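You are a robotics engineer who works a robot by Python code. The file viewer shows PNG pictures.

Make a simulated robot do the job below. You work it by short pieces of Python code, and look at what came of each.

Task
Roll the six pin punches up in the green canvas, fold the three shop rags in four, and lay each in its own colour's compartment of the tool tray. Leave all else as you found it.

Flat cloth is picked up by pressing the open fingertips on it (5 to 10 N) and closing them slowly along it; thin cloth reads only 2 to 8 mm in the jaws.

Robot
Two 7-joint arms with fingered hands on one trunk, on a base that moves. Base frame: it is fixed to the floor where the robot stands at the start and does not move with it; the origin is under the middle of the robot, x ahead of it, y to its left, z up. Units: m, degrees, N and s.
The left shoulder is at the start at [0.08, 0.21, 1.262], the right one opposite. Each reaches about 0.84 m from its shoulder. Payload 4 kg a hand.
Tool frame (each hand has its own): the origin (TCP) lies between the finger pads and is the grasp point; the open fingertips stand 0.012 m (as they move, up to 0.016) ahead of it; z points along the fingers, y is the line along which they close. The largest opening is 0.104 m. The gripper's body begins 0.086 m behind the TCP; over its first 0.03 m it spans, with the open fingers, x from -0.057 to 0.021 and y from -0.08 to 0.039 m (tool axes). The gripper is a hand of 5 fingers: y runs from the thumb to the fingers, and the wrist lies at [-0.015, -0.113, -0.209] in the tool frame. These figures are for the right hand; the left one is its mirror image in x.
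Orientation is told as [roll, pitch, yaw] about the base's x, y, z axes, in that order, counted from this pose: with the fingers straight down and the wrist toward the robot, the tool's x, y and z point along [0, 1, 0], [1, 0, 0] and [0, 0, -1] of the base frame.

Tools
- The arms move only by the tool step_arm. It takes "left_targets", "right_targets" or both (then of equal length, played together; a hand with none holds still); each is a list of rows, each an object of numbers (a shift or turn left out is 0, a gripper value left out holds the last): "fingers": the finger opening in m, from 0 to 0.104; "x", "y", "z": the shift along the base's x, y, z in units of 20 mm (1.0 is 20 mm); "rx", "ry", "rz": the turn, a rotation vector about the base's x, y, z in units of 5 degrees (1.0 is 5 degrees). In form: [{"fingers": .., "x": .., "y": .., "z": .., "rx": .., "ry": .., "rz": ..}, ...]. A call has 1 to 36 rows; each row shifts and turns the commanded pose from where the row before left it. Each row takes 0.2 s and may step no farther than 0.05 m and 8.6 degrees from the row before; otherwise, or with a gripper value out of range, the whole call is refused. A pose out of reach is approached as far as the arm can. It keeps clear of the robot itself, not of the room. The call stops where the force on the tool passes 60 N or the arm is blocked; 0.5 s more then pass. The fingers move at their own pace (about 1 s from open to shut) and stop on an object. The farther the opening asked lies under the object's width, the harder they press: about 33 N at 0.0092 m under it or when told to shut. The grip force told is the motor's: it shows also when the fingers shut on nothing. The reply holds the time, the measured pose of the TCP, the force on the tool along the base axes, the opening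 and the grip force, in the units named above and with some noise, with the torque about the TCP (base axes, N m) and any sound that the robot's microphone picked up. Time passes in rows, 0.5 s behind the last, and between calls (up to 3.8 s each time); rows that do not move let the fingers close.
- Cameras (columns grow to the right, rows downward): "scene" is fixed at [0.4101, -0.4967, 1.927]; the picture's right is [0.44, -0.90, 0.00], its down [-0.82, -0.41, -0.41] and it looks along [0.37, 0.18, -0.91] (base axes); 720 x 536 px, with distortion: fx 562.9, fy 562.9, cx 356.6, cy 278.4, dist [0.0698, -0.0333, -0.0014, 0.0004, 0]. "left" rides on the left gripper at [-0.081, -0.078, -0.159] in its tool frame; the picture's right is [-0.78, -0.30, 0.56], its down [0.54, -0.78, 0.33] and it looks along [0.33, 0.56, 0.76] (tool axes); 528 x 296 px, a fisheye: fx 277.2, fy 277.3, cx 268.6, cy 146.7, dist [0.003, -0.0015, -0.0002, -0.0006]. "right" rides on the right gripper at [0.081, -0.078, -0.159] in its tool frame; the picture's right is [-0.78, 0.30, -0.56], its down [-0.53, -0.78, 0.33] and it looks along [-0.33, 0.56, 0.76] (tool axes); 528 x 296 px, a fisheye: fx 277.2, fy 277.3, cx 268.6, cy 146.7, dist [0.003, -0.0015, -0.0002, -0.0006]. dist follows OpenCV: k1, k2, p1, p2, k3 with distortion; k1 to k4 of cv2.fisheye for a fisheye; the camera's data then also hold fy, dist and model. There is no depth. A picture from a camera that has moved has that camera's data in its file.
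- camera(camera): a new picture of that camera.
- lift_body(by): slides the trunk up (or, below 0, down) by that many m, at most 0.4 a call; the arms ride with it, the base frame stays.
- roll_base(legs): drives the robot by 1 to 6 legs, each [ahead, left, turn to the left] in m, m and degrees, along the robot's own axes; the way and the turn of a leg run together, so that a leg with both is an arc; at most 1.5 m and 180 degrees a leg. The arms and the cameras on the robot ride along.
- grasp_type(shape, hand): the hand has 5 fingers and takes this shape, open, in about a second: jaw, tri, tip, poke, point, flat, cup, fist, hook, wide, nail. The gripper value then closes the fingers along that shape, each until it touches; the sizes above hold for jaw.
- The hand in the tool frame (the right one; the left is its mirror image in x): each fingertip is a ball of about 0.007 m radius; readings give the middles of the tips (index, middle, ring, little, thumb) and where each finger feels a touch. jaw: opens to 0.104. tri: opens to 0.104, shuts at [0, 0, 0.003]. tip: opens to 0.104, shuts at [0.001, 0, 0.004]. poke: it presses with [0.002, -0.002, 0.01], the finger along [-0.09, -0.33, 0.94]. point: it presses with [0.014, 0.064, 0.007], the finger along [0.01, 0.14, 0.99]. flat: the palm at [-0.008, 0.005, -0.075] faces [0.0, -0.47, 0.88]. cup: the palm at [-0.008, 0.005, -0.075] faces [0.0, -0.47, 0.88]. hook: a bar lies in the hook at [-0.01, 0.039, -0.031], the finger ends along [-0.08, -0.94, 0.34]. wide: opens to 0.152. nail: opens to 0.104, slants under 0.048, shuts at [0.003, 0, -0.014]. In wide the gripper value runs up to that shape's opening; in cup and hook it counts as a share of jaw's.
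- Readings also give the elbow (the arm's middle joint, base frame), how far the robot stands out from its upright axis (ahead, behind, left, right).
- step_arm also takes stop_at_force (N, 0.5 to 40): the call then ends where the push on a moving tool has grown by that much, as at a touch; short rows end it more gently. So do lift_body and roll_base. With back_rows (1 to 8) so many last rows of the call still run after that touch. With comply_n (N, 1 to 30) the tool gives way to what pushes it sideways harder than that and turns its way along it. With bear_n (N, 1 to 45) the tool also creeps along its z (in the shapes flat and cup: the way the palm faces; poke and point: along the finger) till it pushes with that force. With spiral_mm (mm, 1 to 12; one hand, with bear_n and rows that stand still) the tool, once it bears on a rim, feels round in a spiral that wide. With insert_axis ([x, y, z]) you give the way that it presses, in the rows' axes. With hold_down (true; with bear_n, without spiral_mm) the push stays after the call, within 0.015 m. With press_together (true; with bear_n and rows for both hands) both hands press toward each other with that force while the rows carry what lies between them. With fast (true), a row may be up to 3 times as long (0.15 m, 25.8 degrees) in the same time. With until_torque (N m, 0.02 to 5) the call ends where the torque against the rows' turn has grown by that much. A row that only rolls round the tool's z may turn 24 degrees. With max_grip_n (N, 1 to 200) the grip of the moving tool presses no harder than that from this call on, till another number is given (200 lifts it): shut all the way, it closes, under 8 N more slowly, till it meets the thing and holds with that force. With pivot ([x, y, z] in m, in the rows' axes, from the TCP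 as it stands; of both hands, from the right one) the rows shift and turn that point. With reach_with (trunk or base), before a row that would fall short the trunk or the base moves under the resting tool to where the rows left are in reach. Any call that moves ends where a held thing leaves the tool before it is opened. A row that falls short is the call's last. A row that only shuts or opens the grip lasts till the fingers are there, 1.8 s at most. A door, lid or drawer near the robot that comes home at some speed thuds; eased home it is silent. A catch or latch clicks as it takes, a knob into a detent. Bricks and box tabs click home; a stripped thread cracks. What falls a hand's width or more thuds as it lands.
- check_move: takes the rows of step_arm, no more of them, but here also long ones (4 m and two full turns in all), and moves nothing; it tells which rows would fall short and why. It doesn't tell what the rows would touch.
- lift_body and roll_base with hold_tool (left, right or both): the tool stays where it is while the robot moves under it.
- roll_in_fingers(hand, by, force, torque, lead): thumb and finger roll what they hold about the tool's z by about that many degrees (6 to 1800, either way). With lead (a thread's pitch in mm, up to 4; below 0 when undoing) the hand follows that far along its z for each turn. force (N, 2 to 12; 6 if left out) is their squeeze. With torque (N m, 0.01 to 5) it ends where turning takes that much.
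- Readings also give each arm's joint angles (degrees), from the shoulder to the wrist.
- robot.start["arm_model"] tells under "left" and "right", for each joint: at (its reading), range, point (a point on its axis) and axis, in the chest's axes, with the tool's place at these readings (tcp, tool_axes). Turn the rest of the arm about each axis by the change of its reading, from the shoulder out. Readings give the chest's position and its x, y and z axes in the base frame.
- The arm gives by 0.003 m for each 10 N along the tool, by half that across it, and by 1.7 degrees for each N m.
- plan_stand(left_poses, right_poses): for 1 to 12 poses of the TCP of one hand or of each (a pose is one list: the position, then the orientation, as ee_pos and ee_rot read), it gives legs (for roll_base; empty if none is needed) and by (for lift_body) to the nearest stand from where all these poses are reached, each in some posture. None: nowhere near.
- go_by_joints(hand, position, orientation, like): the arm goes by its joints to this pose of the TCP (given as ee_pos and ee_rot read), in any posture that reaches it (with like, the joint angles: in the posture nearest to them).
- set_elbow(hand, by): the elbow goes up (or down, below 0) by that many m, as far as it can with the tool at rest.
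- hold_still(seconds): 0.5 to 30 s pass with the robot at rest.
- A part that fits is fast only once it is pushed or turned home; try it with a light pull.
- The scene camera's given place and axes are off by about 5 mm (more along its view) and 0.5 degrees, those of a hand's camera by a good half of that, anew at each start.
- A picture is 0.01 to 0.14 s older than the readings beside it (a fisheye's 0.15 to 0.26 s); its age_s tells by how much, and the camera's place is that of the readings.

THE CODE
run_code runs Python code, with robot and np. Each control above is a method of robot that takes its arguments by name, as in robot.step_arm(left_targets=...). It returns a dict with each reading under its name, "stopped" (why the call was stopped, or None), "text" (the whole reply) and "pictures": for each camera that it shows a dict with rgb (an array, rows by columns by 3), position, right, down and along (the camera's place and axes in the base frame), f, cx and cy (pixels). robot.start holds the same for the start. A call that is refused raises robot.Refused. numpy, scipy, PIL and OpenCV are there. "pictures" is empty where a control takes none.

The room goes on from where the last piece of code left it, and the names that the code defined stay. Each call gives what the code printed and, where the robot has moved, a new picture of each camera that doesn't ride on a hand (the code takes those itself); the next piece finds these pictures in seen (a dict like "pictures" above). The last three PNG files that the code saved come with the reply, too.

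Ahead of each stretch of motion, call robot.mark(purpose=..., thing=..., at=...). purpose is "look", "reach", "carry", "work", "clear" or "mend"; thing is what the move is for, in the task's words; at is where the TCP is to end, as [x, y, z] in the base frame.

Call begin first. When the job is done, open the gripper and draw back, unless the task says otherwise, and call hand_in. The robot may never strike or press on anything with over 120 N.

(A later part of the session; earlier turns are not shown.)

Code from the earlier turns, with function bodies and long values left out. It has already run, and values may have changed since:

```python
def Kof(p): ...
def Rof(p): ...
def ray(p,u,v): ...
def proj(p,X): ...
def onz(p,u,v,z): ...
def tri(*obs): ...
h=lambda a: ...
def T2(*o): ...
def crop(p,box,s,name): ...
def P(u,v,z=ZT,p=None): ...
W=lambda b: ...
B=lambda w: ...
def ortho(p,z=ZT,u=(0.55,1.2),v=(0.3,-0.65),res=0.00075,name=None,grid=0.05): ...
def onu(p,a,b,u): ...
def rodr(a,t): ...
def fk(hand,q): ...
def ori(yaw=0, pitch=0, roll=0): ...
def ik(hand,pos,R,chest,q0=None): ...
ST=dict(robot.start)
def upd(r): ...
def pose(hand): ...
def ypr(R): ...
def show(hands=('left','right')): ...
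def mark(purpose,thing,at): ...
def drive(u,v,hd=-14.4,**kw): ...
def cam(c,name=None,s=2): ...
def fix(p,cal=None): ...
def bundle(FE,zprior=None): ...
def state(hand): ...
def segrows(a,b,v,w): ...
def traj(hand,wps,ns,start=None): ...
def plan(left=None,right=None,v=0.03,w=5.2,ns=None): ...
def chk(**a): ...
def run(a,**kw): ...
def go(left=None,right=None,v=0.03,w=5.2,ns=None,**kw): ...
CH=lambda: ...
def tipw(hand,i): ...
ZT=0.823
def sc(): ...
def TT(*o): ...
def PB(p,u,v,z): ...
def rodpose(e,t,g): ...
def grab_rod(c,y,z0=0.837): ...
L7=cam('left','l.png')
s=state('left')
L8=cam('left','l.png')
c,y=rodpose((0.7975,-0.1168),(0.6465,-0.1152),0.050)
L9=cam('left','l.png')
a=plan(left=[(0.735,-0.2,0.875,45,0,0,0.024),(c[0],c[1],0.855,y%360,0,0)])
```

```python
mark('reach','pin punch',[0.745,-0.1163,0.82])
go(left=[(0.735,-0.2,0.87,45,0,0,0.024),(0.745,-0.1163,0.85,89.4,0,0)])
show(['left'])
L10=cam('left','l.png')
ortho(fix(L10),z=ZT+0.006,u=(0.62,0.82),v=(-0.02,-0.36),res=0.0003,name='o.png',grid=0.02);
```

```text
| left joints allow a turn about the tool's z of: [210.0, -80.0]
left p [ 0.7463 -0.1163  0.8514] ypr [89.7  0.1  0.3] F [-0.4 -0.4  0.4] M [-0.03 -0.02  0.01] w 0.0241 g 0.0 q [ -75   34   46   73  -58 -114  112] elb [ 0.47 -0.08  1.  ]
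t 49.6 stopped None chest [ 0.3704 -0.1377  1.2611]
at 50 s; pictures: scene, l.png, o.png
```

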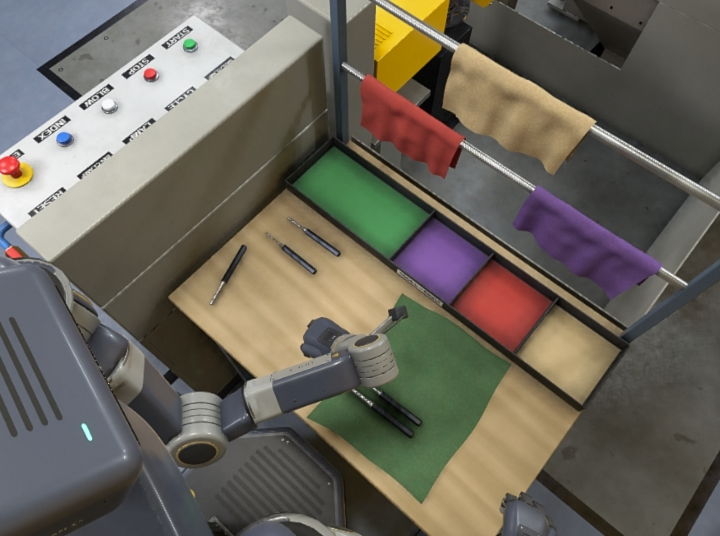

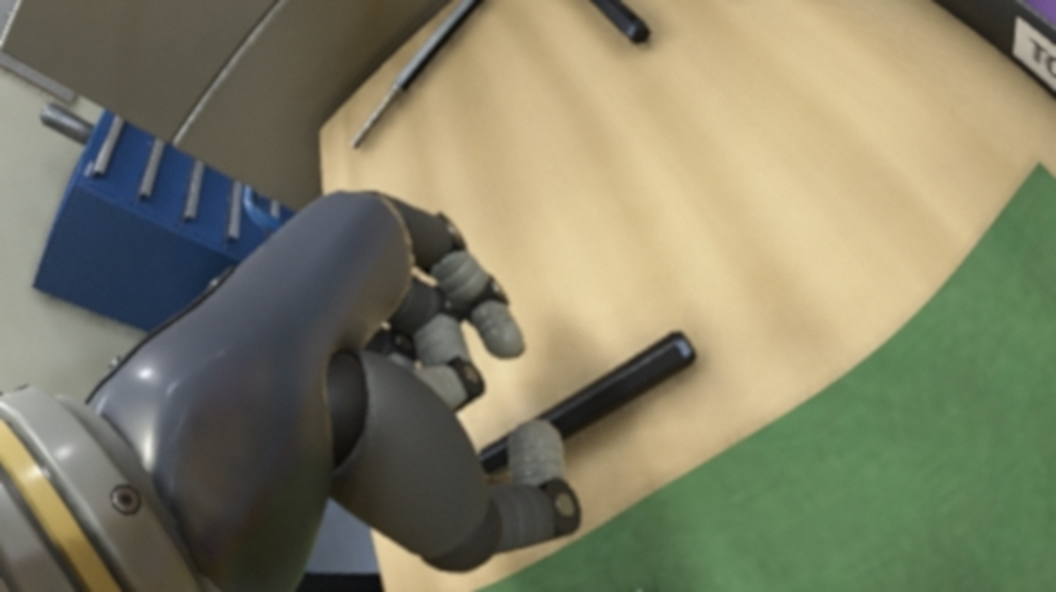

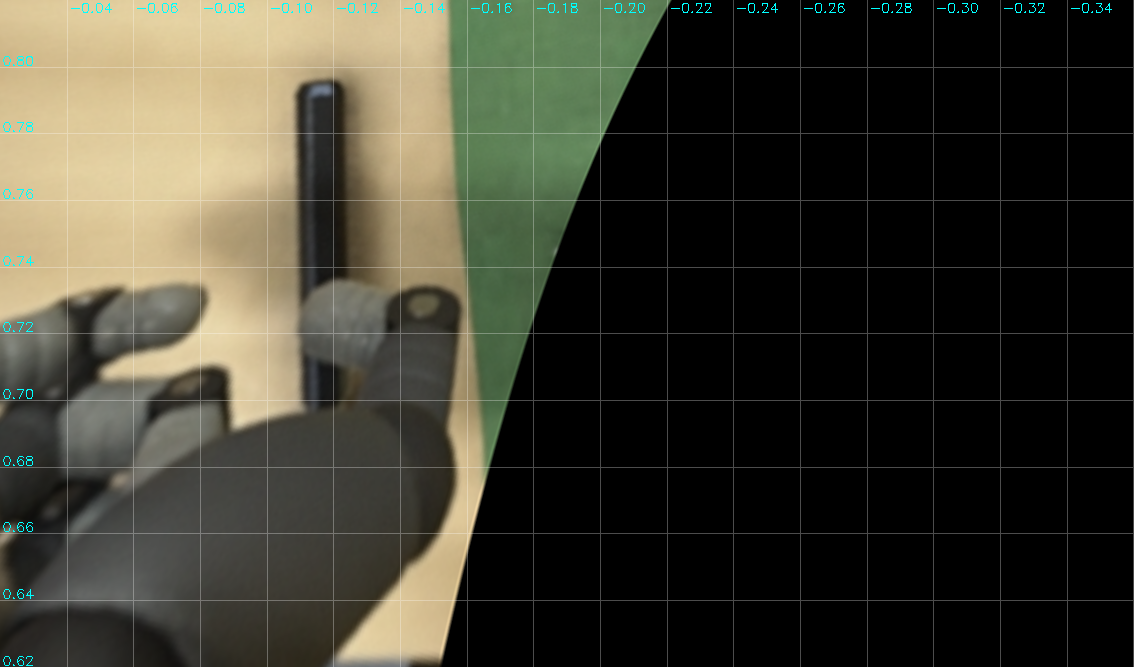

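```python
def nail_rod(c,y,zl=0.842):
    go(left=[(c[0],c[1],0.8215,y,0,0)],ns=[5])
    run(dict(left_targets=[dict(x=0.0)]*3+[dict(fingers=0.0)]),bear_n=3,max_grip_n=6); show(['left'])
    s=state('left')
    go(left=[(s[0],s[1],zl,y,0,0,0.0)],ns=[4],max_grip_n=10);show(['left'])
nail_rod((0.7425,-0.1158),90)
L11=cam('left','l.png')
print(PB(L9,662,264,0.830),PB(L9,698,322,0.830),PB(L9,485,450,0.830),PB(L9,480,383,0.830))
```

```text
| left joints allow a turn about the tool's z of: [150.0, -80.0]
  | left_mean force: [-0.08, 0.05, 1.01] | left_touch: [[-0.0014, 0.0045, -0.0089], -, -, -, [0.0, -0.0083, -0.0096]] | right_mean force: [0.18, 0.06, 0.03] | left joints allow a turn about the tool's z of: [150.0, -80.0]
left p [ 0.7425 -0.1157  0.8192] ypr [89.7 -0.4 -0.1] F [-0.7  1.3  3.5] M [-0.03 -0.01  0.03] w 0.0075 g 6.2 q [ -78   33   51   69  -58 -109  116] elb [ 0.47 -0.08  1.  ]
t 53.7 stopped None chest [ 0.37   -0.1377  1.2613]
  | left_touch: [[-0.0018, 0.0054, -0.0092], -, -, -, [-0.001, -0.0079, -0.0101]] | left joints allow a turn about the tool's z of: [150.0, -80.0]
left p [ 0.7403 -0.1156  0.8382] ypr [90.2  0.3  0.2] F [-0.  -0.6 -1.1] M [0.02 0.01 0.01] w 0.0065 g 9.7 q [ -80   35   54   73  -62 -111  112] elb [ 0.46 -0.09  1.01]
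t 54.9 stopped None chest [ 0.3704 -0.1379  1.2611]
[ 0.7498 -0.3348  0.83  ] [ 0.7226 -0.3378  0.83  ] [ 0.7161 -0.2405  0.83  ] [ 0.7443 -0.2457  0.83  ]
at 55 s; pictures: scene, l.png
```

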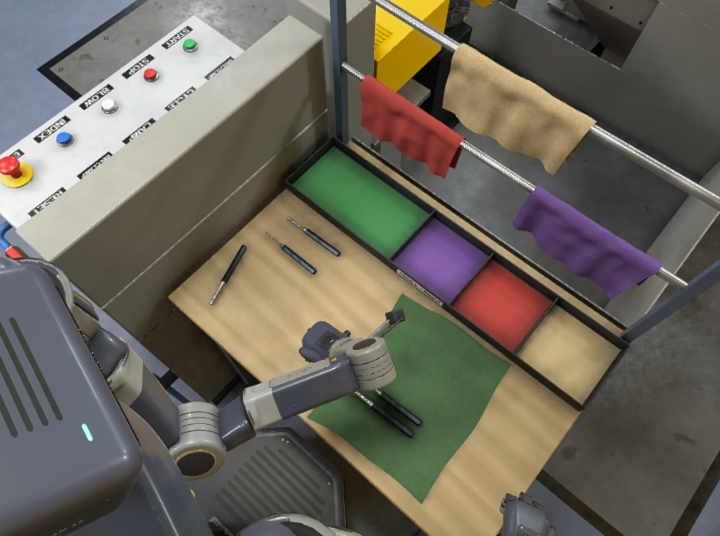

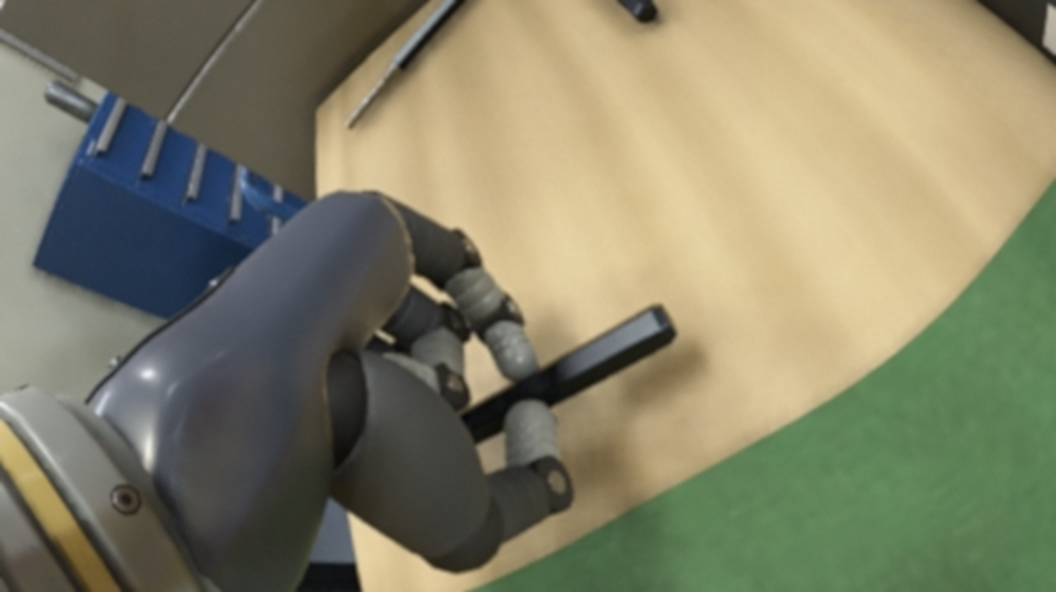

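```python
def intool(pic,u,v,hand='left',y=-0.0013):
    o,d=ray(fix(pic),h(u),h(v));p,R=pose(hand);o=R.T@(B(o)-p);d=R.T@B(d);return o+d*(y-o[1])/d[1]
print(intool(L11,667,322),intool(L11,560,378),intool(L11,475,426))
mark('carry','pin punch',[0.734,-0.286,0.834])
go(left=[(0.74,-0.14,0.868,78,0,0),(0.734,-0.24,0.872,25,0,0),(0.734,-0.286,0.848,3.7,0,0)],ns=[5,9,6]);show(['left'])
L12=cam('left','l.png')
```

```text
[-0.0521 -0.0013 -0.0046] [-0.014  -0.0013 -0.01  ] [ 0.0223 -0.0013 -0.011 ]
  | left_touch: [[-0.0005, 0.0052, -0.0086], -, -, -, [-0.0012, -0.0076, -0.0096]] | left joints allow a turn about the tool's z of: [200.0, -110.0]
left p [ 0.7354 -0.2868  0.8474] ypr [ 3.7 -0.1 -0.3] F [-0.5  0.2 -1. ] M [0.   0.02 0.02] w 0.0065 g 10.1 q [-90  27  39  79 -47 -78  56] elb [ 0.43 -0.05  0.99]
t 59.4 stopped None chest [ 0.3702 -0.1379  1.2614]
at 59 s; pictures: scene, l.png
```

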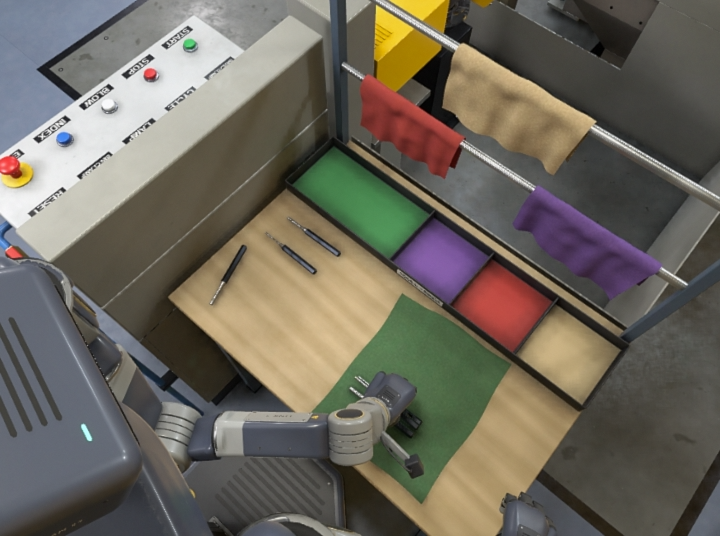

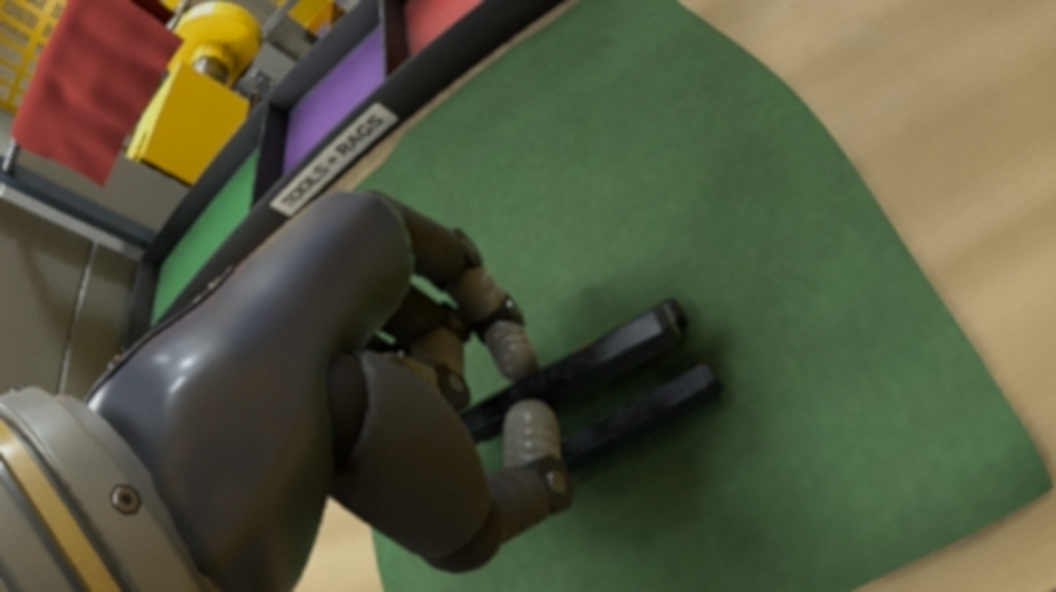

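```python
go(left=[(0.7342,-0.2855,0.8295,3.7,0,0)],ns=[4]);show(['left'])
mark('clear','pin punch',[0.7342,-0.2855,0.86])
go(left=[(0.7342,-0.2855,0.8295,3.7,0,0,0.017),(0.7342,-0.2855,0.858,3.7,0,0)],ns=[3,3])
L13=cam('left','l1.png')
mark('reach','pin punch',[0.856,0.082,0.82])
go(left=[(0.80,-0.10,0.885,2,0,0,0.024),(0.856,0.082,0.85,0,0,0)]);show(['left'])
L14=cam('left','l.png')
ortho(fix(L14),z=ZT+0.006,u=(0.78,0.98),v=(0.22,-0.08),res=0.0003,name='o.png',grid=0.02);
```

```text
| left_touch: [[-0.0016, 0.0052, -0.0089], -, -, -, [-0.001, -0.0086, -0.0101]] | left joints allow a turn about the tool's z of: [190.0, -100.0]
left p [ 0.7339 -0.2862  0.8315] ypr [ 3.8  0.1 -0.1] F [-0.9  0.1 -0.7] M [-0.    0.02 -0.01] w 0.0065 g 10.0 q [-90  26  39  76 -47 -76  59] elb [ 0.43 -0.04  0.99]
t 60.9 stopped None chest [ 0.3702 -0.1379  1.2614]
  | left joints allow a turn about the tool's z of: [210.0, -110.0]
  | left joints allow a turn about the tool's z of: [190.0, -190.0]
left p [0.8558 0.0831 0.849 ] ypr [0.  0.2 0.2] F [-0.2  0.6 -0.1] M [-0.02 -0.05  0.01] w 0.0228 g 0.0 q [-52  12  64  99  -2 -68 -15] elb [0.47 0.02 0.97]
t 66.6 stopped None chest [ 0.3701 -0.1369  1.2615]
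at 67 s; pictures: scene, l1.png, l.png, o.png
```

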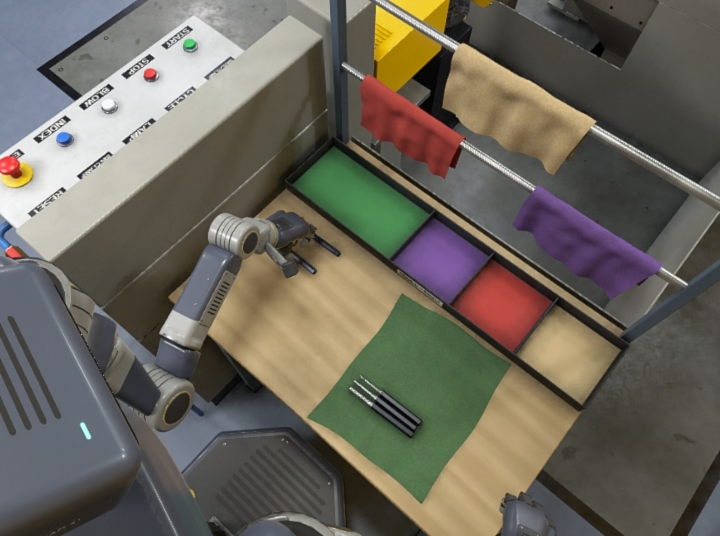

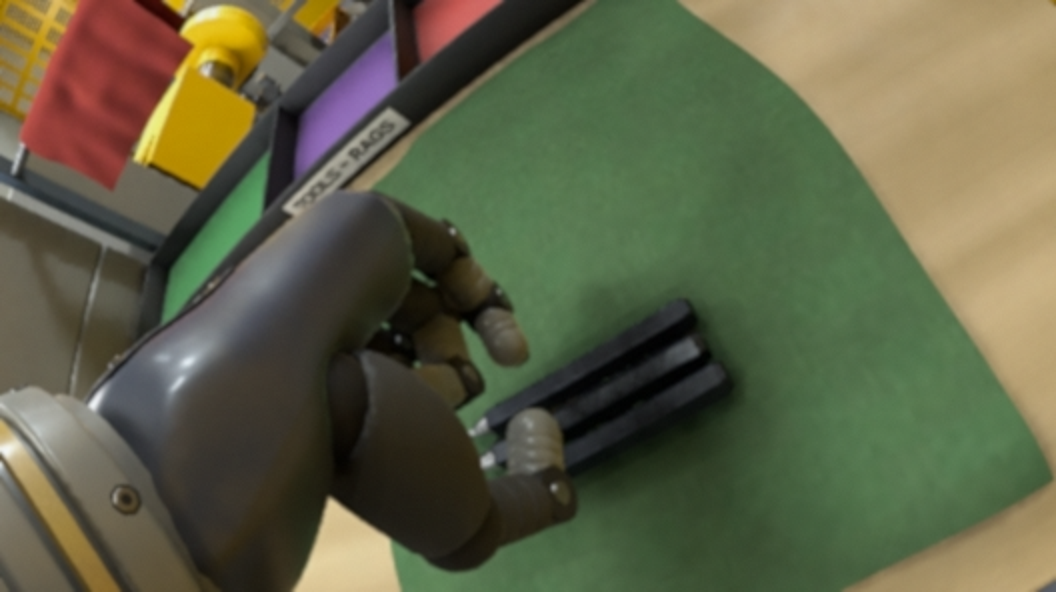

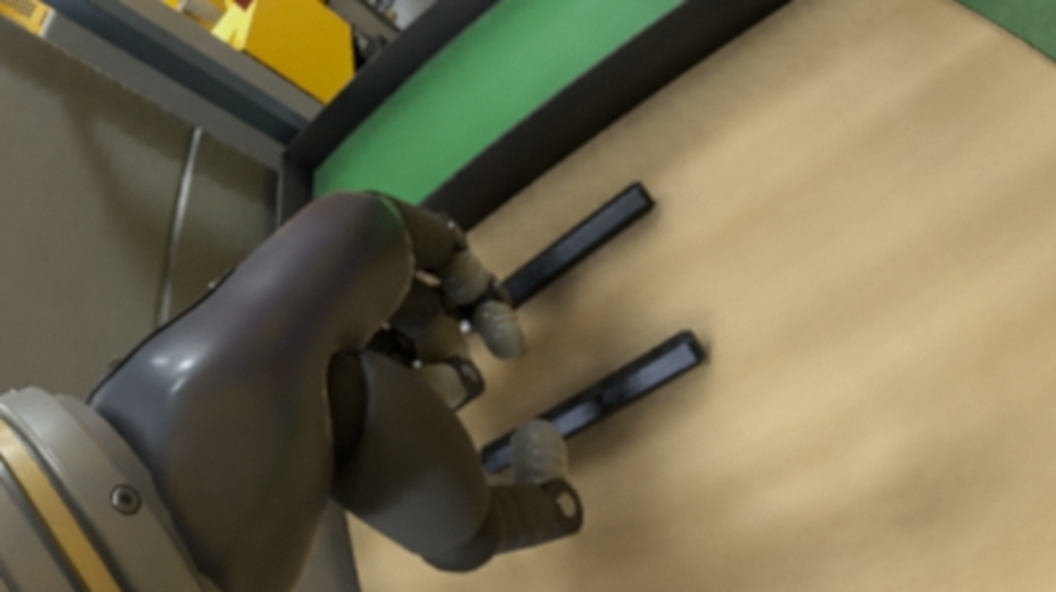

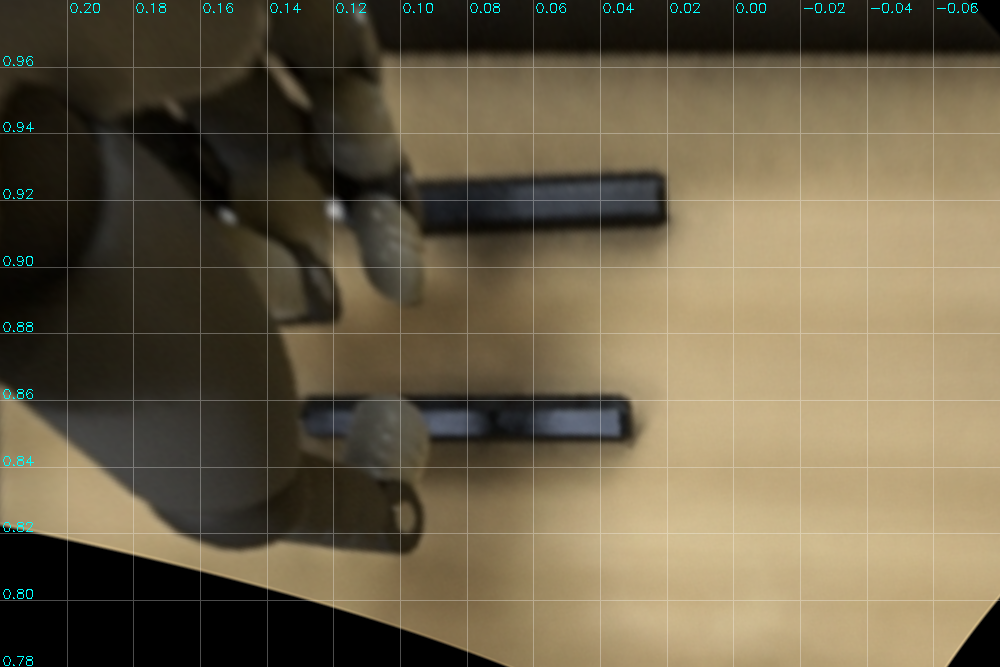

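```python
for uv in [(690,312),(705,346),(723,377),(490,421),(497,456)]: print(PB(L13,*uv,0.830))
nail_rod((0.8557,0.0825),-0.2,zl=0.845)
L15=cam('left','l1.png')
mark('carry','pin punch',[0.741,-0.286,0.834])
go(left=[(0.84,0.03,0.878,0,0,0),(0.76,-0.22,0.885,3,0,0),(0.7415,-0.286,0.858,3.7,0,0)],ns=[5,9,6]);show(['left'])
L16=cam('left','l.png')
```

```text
[ 0.7526 -0.3363  0.83  ]
[ 0.7379 -0.3364  0.83  ]
[ 0.7245 -0.338   0.83  ]
[ 0.7505 -0.2397  0.83  ]
[ 0.7344 -0.2393  0.83  ]
  | left joints allow a turn about the tool's z of: [130.0, -190.0]
  | left_mean force: [-0.16, 0.22, 1.36] | left_touch: [[-0.0002, 0.0047, -0.0078], -, -, -, [0.0003, -0.0088, -0.0083]] | right_mean force: [0.04, 0.03, -0.16] | left joints allow a turn about the tool's z of: [160.0, -190.0]
left p [0.8558 0.0822 0.8181] ypr [-0.4 -0.1 -0. ] F [-0.6  0.8  3.3] M [-0.03 -0.01  0.01] w 0.0076 g 6.6 q [-53   8  64  95   1 -62 -14] elb [0.45 0.03 0.96]
t 70.4 stopped None chest [ 0.3696 -0.137   1.2615]
  | left_touch: [[0.0007, 0.0042, -0.0069], -, -, -, [0.0008, -0.0095, -0.0067]] | left joints allow a turn about the tool's z of: [110.0, -190.0]
left p [0.8568 0.081  0.8436] ypr [-0.4  0.1  0. ] F [-0.6  0.2 -1.7] M [-0.04 -0.03 -0.01] w 0.0054 g 10.0 q [-51  10  63  99   0 -67 -15] elb [0.46 0.03 0.96]
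t 72.5 stopped None chest [ 0.3703 -0.1368  1.2615]
  | left_touch: [[-0.0013, 0.0043, -0.0056], -, -, -, [-0.0003, -0.0088, -0.0055]] | left joints allow a turn about the tool's z of: [200.0, -110.0]
left p [ 0.742  -0.2869  0.8589] ypr [ 3.7  0.2 -0.5] F [-0.6 -0.5 -1.6] M [-0.02  0.   -0.02] w 0.0054 g 9.9 q [-89  28  38  79 -47 -79  55] elb [ 0.44 -0.06  0.99]
t 77.3 stopped None chest [ 0.3698 -0.139   1.2624]
at 77 s; pictures: scene, l1.png, l.png
```

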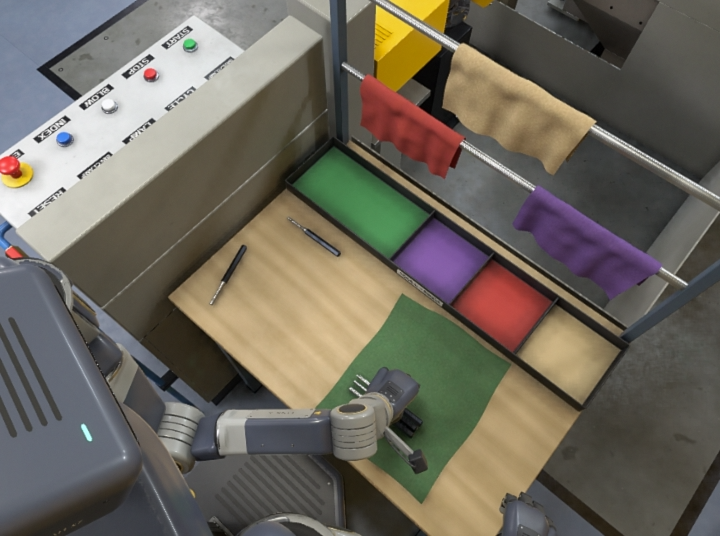

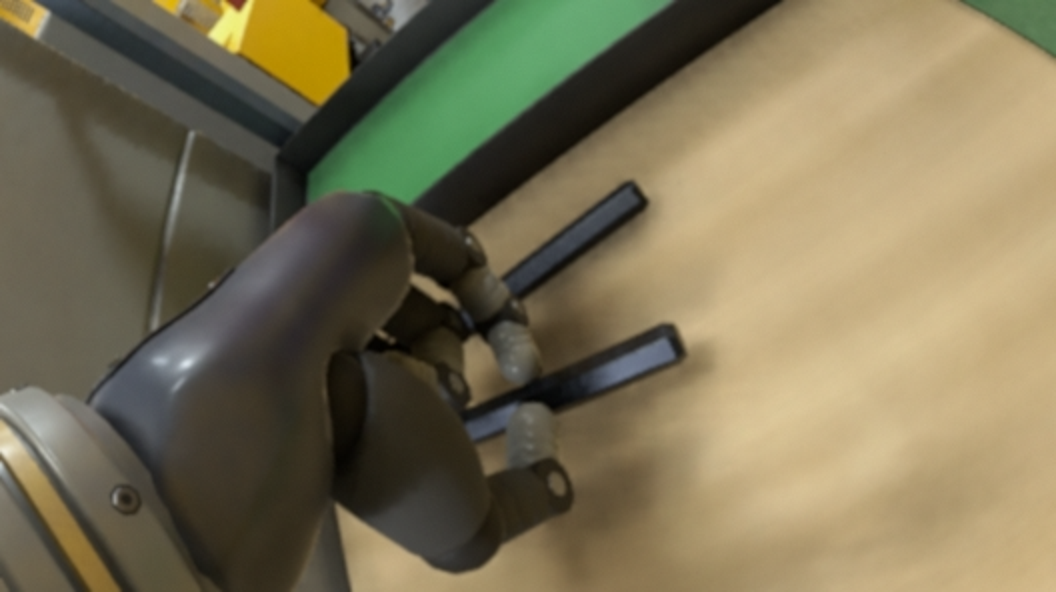

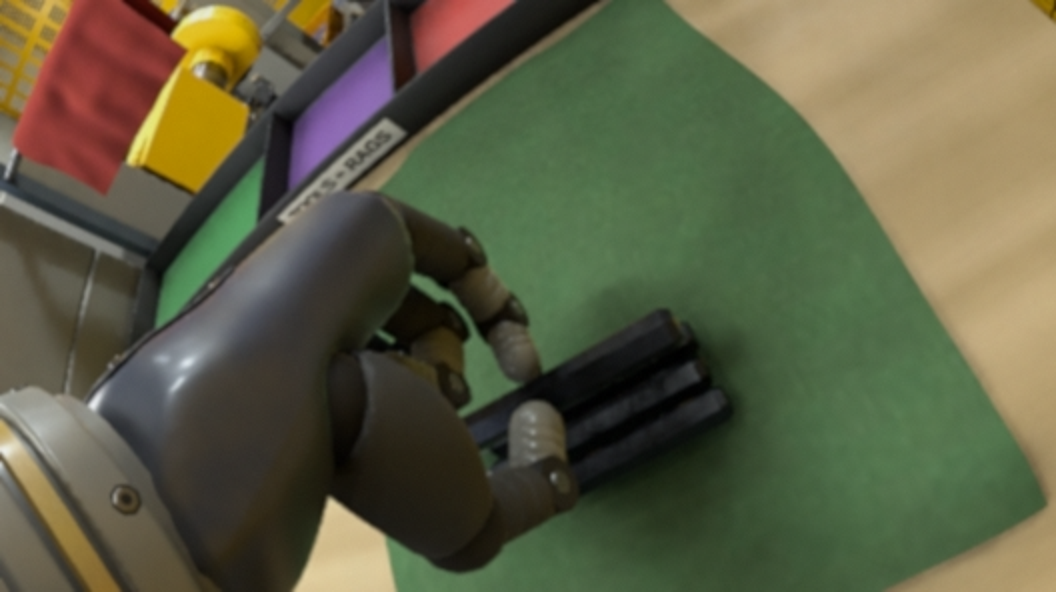

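```python
go(left=[(0.7443,-0.2865,0.8362,2.5,0,0)],ns=[5]);show(['left'])
mark('clear','pin punch',[0.7443,-0.2865,0.865])
go(left=[(0.7443,-0.2865,0.8362,2.5,0,0,0.016),(0.7443,-0.2865,0.865,2.5,0,0)],ns=[3,3])
L17=cam('left','l1.png')
mark('reach','pin punch',[0.9195,0.075,0.82])
go(left=[(0.83,-0.10,0.89,2,0,0,0.024),(0.9195,0.075,0.85,2,0,0)]);show(['left'])
L18=cam('left','l.png')
ortho(fix(L18),z=ZT+0.006,u=(0.86,0.98),v=(0.22,-0.08),res=0.0003,name='o.png',grid=0.02);
```

```text
| left_touch: [[-0.0036, 0.0041, -0.0076], -, -, -, [-0.0003, -0.0092, -0.0066]] | left joints allow a turn about the tool's z of: [190.0, -90.0]
left p [ 0.7424 -0.2859  0.8357] ypr [ 2.6 -0.2  0. ] F [-0.3  0.8  0.3] M [0.   0.   0.02] w 0.0053 g 9.8 q [-88  27  38  76 -46 -76  56] elb [ 0.44 -0.05  0.99]
t 78.6 stopped None chest [ 0.3698 -0.1389  1.2624]
  | left joints allow a turn about the tool's z of: [190.0, -100.0]
  | left joints allow a turn about the tool's z of: [140.0, -150.0]
left p [0.9179 0.0773 0.85  ] ypr [ 1.8 -0.2 -0.1] F [-0.2  0.1  0.5] M [-0.04 -0.01  0.  ] w 0.0234 g 0.0 q [-38  24  56  87  -9 -65 -18] elb [ 0.53 -0.01  0.99]
t 83.7 stopped None chest [ 0.3699 -0.1379  1.2625]
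at 84 s; pictures: scene, l1.png, l.png, o.png
```

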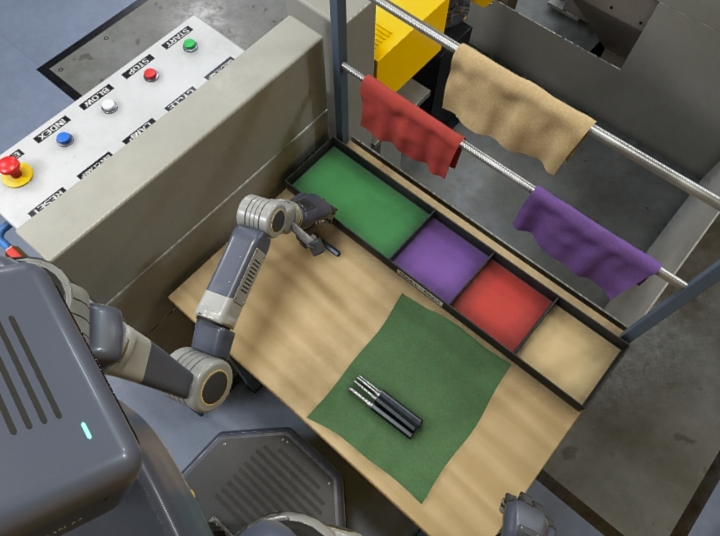

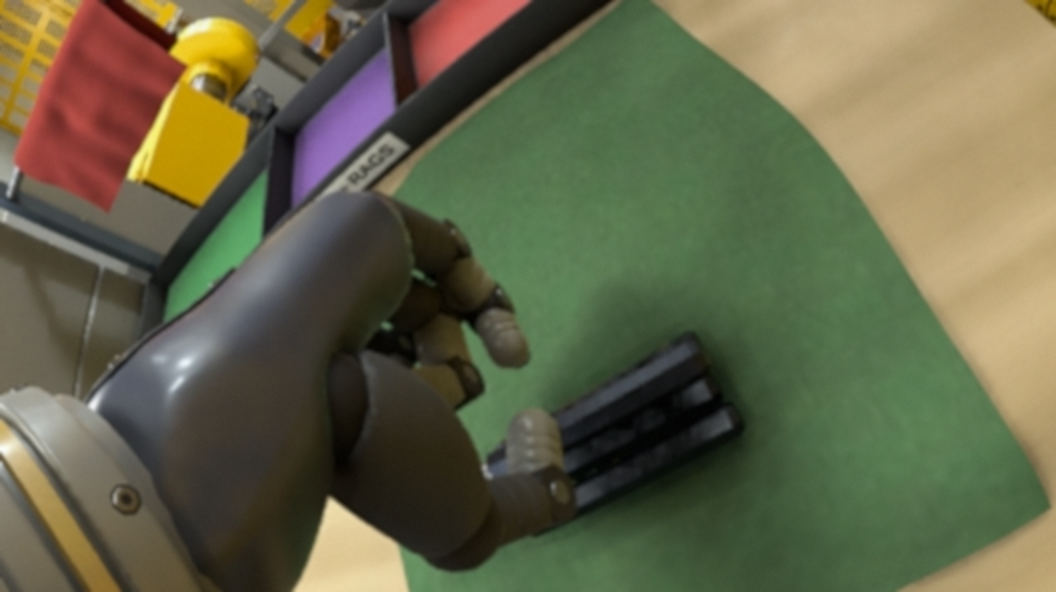

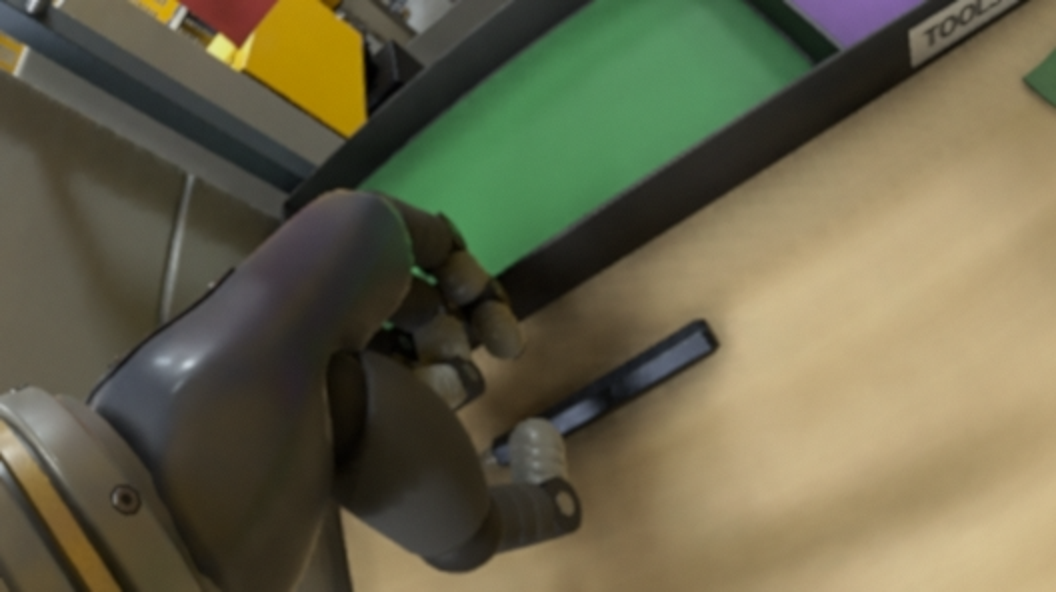

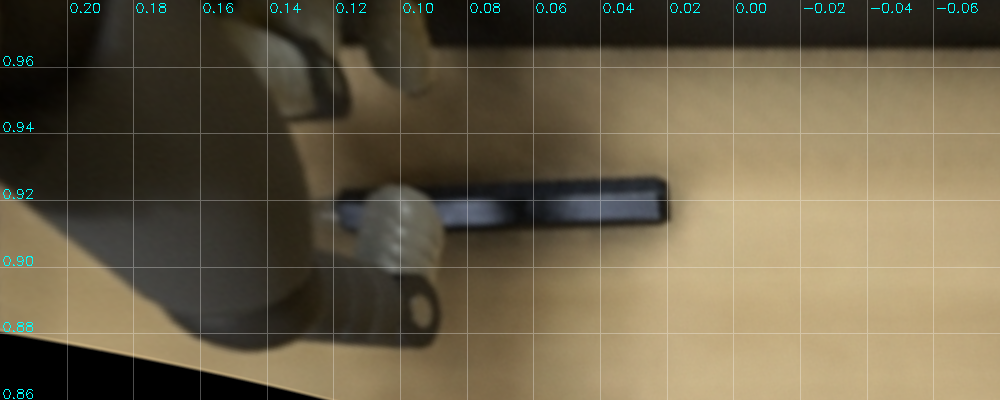

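```python
nail_rod((0.9197,0.0755),1.9,zl=0.845)
L19=cam('left','l1.png');print(intool(L19,680,320))
mark('carry','pin punch',[0.732,-0.283,0.838])
a=plan(left=[(0.895,0.03,0.88,2,0,0),(0.76,-0.22,0.89,3,-14,0),(0.7315,-0.283,0.86,2.5,-20,0)],ns=[5,10,6]);r=chk(**a)
if r['text'].startswith('every'):
    run(a);show(['left']);L20=cam('left','l.png')
```

```text
| left_touch: [[-0.0024, 0.0493, -0.028], -, -, -, -] | left joints allow a turn about the tool's z of: [120.0, -130.0]
  | left_mean force: [-1.69, 0.63, 2.18] | right_mean force: [-0.18, 0.06, 0.04] | left joints allow a turn about the tool's z of: [120.0, -130.0]
left p [0.922  0.0753 0.8248] ypr [ 2.1  0.  -0.1] F [0.1 0.4 1.3] M [-0.02  0.01  0.01] w 0.0002 g 5.7 q [-38  24  56  83  -9 -61 -18] elb [ 0.53 -0.01  0.98]
t 88.2 stopped None chest [ 0.3695 -0.1378  1.2621]
  | left joints allow a turn about the tool's z of: [130.0, -140.0]
left p [0.9214 0.0753 0.8436] ypr [ 2.   0.1 -0. ] F [-0.2  0.   0.2] M [0.   0.   0.01] w 0.0002 g 10.0 q [-38  25  55  86 -10 -64 -17] elb [ 0.53 -0.01  0.99]
t 89.9 stopped None chest [ 0.3699 -0.1376  1.262 ]
[-0.0533 -0.0013 -0.0029]
21 rows: every row is in reach
left fingertips at the last pose, as now bent (base frame): [[0.633, -0.462, 0.875], [0.618, -0.444, 0.915], [0.617, -0.427, 0.921], [0.617, -0.415, 0.925], [0.625, -0.457, 0.873]]
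  | left joints allow a turn about the tool's z of: [260.0, -110.0]
left p [ 0.7312 -0.2843  0.8608] ypr [  2.4 -20.2   0.1] F [-0.6 -0.2 -0.3] M [-0.03  0.02  0.  ] w 0.0002 g 10.2 q [-89  18  21  79 -61 -77  75] elb [ 0.44 -0.    0.97]
t 94.4 stopped None chest [ 0.3689 -0.1375  1.2624]
at 94 s; pictures: scene, l1.png, l.png
```

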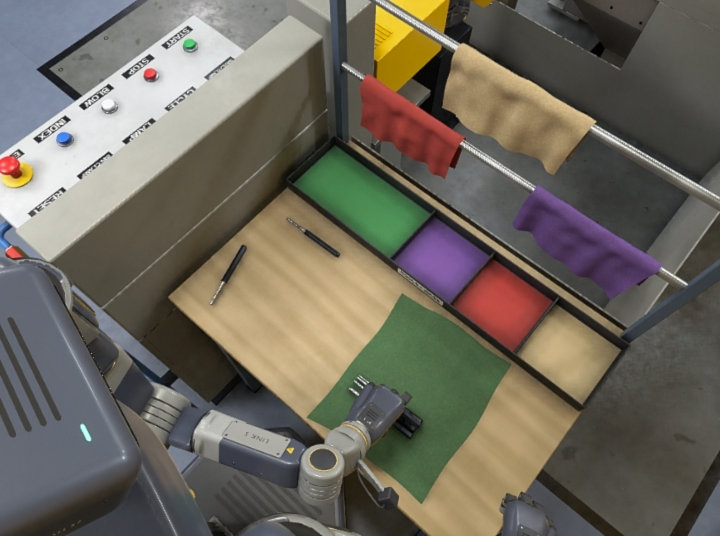

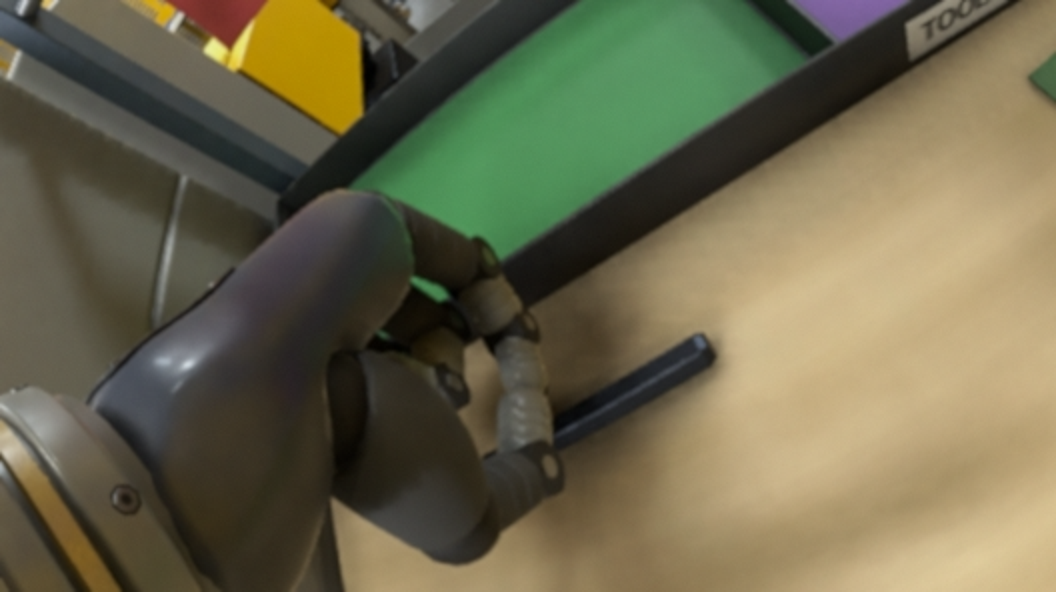

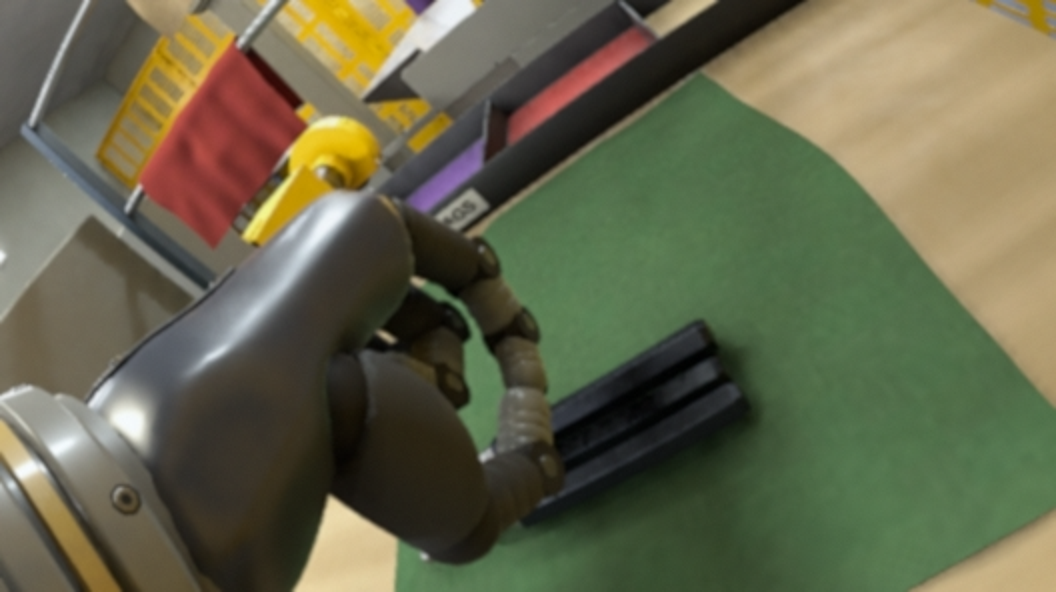

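```python
print(PB(L19,707,346,0.829),PB(L19,560,432,0.829))
mark('mend','pin punch',[0.918,0.0755,0.82])
go(left=[(0.82,-0.11,0.89,2,-12,0,0.019),(0.917,0.0755,0.848,1.9,-7,0)]);show(['left'])
L21=cam('left','l.png')
ortho(fix(L21),z=ZT+0.006,u=(0.86,0.98),v=(0.22,-0.08),res=0.0003,name='o.png',grid=0.02);
```

```text
[0.917  0.0206 0.829 ] [0.9142 0.082  0.829 ]
  | left joints allow a turn about the tool's z of: [170.0, -170.0]
left p [0.9182 0.0756 0.8481] ypr [ 2.  -7.1 -0. ] F [0.3 0.1 0.2] M [0.01 0.01 0.  ] w 0.0185 g 0.0 q [-40  16  52  90  -3 -57 -14] elb [0.49 0.01 0.97]
t 97.8 stopped None chest [ 0.3702 -0.1361  1.2622]
at 98 s; pictures: scene, l.png, o.png
```

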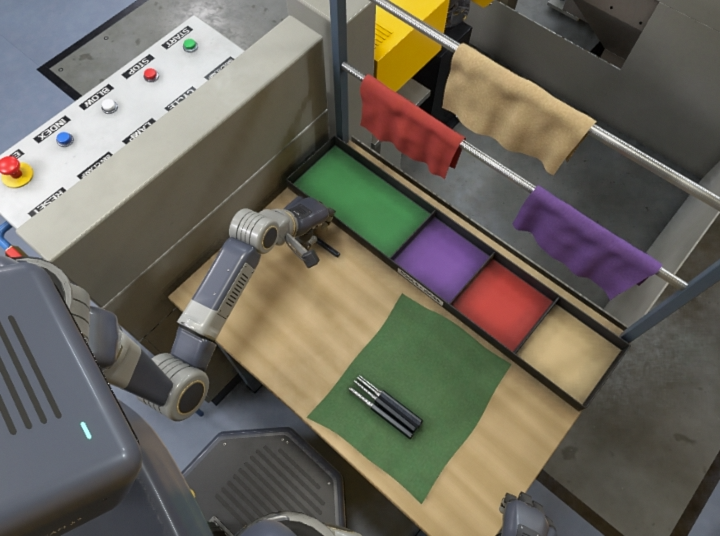

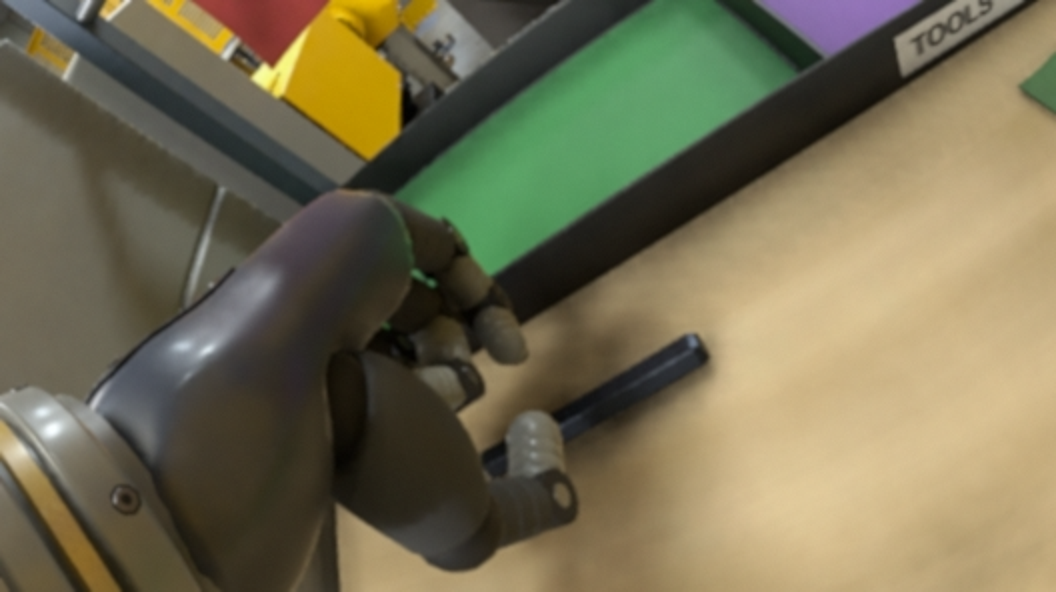

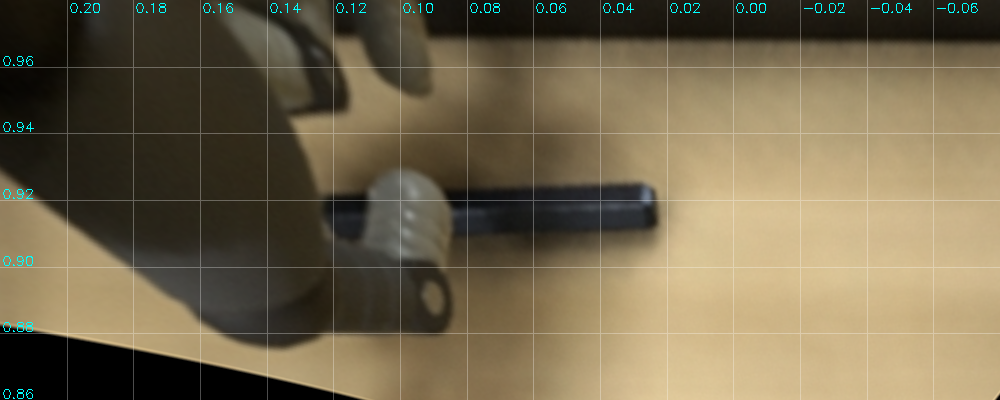

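```python
def nail_rod(c,y,zl=0.845,pi=0):
    go(left=[(c[0],c[1],0.8215,y,pi,0)],ns=[5])
    run(dict(left_targets=[dict(x=0.0)]*3+[dict(fingers=0.0)]),bear_n=3,max_grip_n=6); show(['left'])
    s=state('left')
    if ST['left_gripper_width']<0.0045 or s[2]>0.8215: print('NO GRIP');return False
    r=go(left=[(s[0],s[1],zl,y,pi,0,0.0)],ns=[4],max_grip_n=10);show(['left'])
    return ST['left_gripper_width']>0.004 and not r['stopped']
ok=nail_rod((0.918,0.077),1.9,pi=-7)
L22=cam('left','l1.png')
if ok:
    mark('carry','pin punch',[0.732,-0.283,0.838])
    go(left=[(0.895,0.03,0.88,2,-8,0),(0.76,-0.22,0.89,3,-16,0),(0.7315,-0.283,0.86,2.5,-20,0)],ns=[5,10,6]);show(['left']);L23=cam('left','l.png')
```

```text
| left joints allow a turn about the tool's z of: [170.0, -170.0]
  | left_mean force: [0.31, 0.24, 1.02] | left_touch: [[-0.0013, 0.0045, -0.0101], -, -, -, [-0.0024, -0.0093, -0.0111]] | right_mean force: [0.01, 0.07, -0.18] | left joints allow a turn about the tool's z of: [170.0, -170.0]
left p [0.9166 0.0763 0.817 ] ypr [ 1.9 -7.2 -0.1] F [1.1 0.2 3.4] M [-0.01 -0.   -0.02] w 0.0089 g 5.7 q [-40  14  52  86  -2 -51 -13] elb [0.49 0.02 0.97]
t 101.3 stopped None chest [ 0.3699 -0.1361  1.2622]
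  | left_touch: [[0.0002, 0.005, -0.0088], -, -, -, [0.0001, -0.008, -0.0099]] | left joints allow a turn about the tool's z of: [170.0, -170.0]
left p [0.9176 0.0768 0.8433] ypr [ 1.8 -6.8  0.2] F [ 0.7 -0.1 -1.6] M [ 0.03 -0.    0.01] w 0.0069 g 10.2 q [-39  16  51  90  -3 -56 -13] elb [0.49 0.02 0.97]
t 102.5 stopped None chest [ 0.3703 -0.1361  1.2622]
  | left_touch: [[0.0, 0.0047, -0.0094], -, -, -, [-0.0018, -0.0091, -0.0104]] | left joints allow a turn about the tool's z of: [260.0, -110.0]
left p [ 0.7319 -0.2831  0.8592] ypr [  2.3 -19.6  -0.2] F [-0.   0.4 -0.6] M [-0.02  0.    0.02] w 0.007 g 10.3 q [-88  17  19  79 -60 -78  75] elb [0.44 0.   0.97]
t 107.2 stopped None chest [ 0.3705 -0.1382  1.2625]
at 107 s; pictures: scene, l1.png, l.png
```

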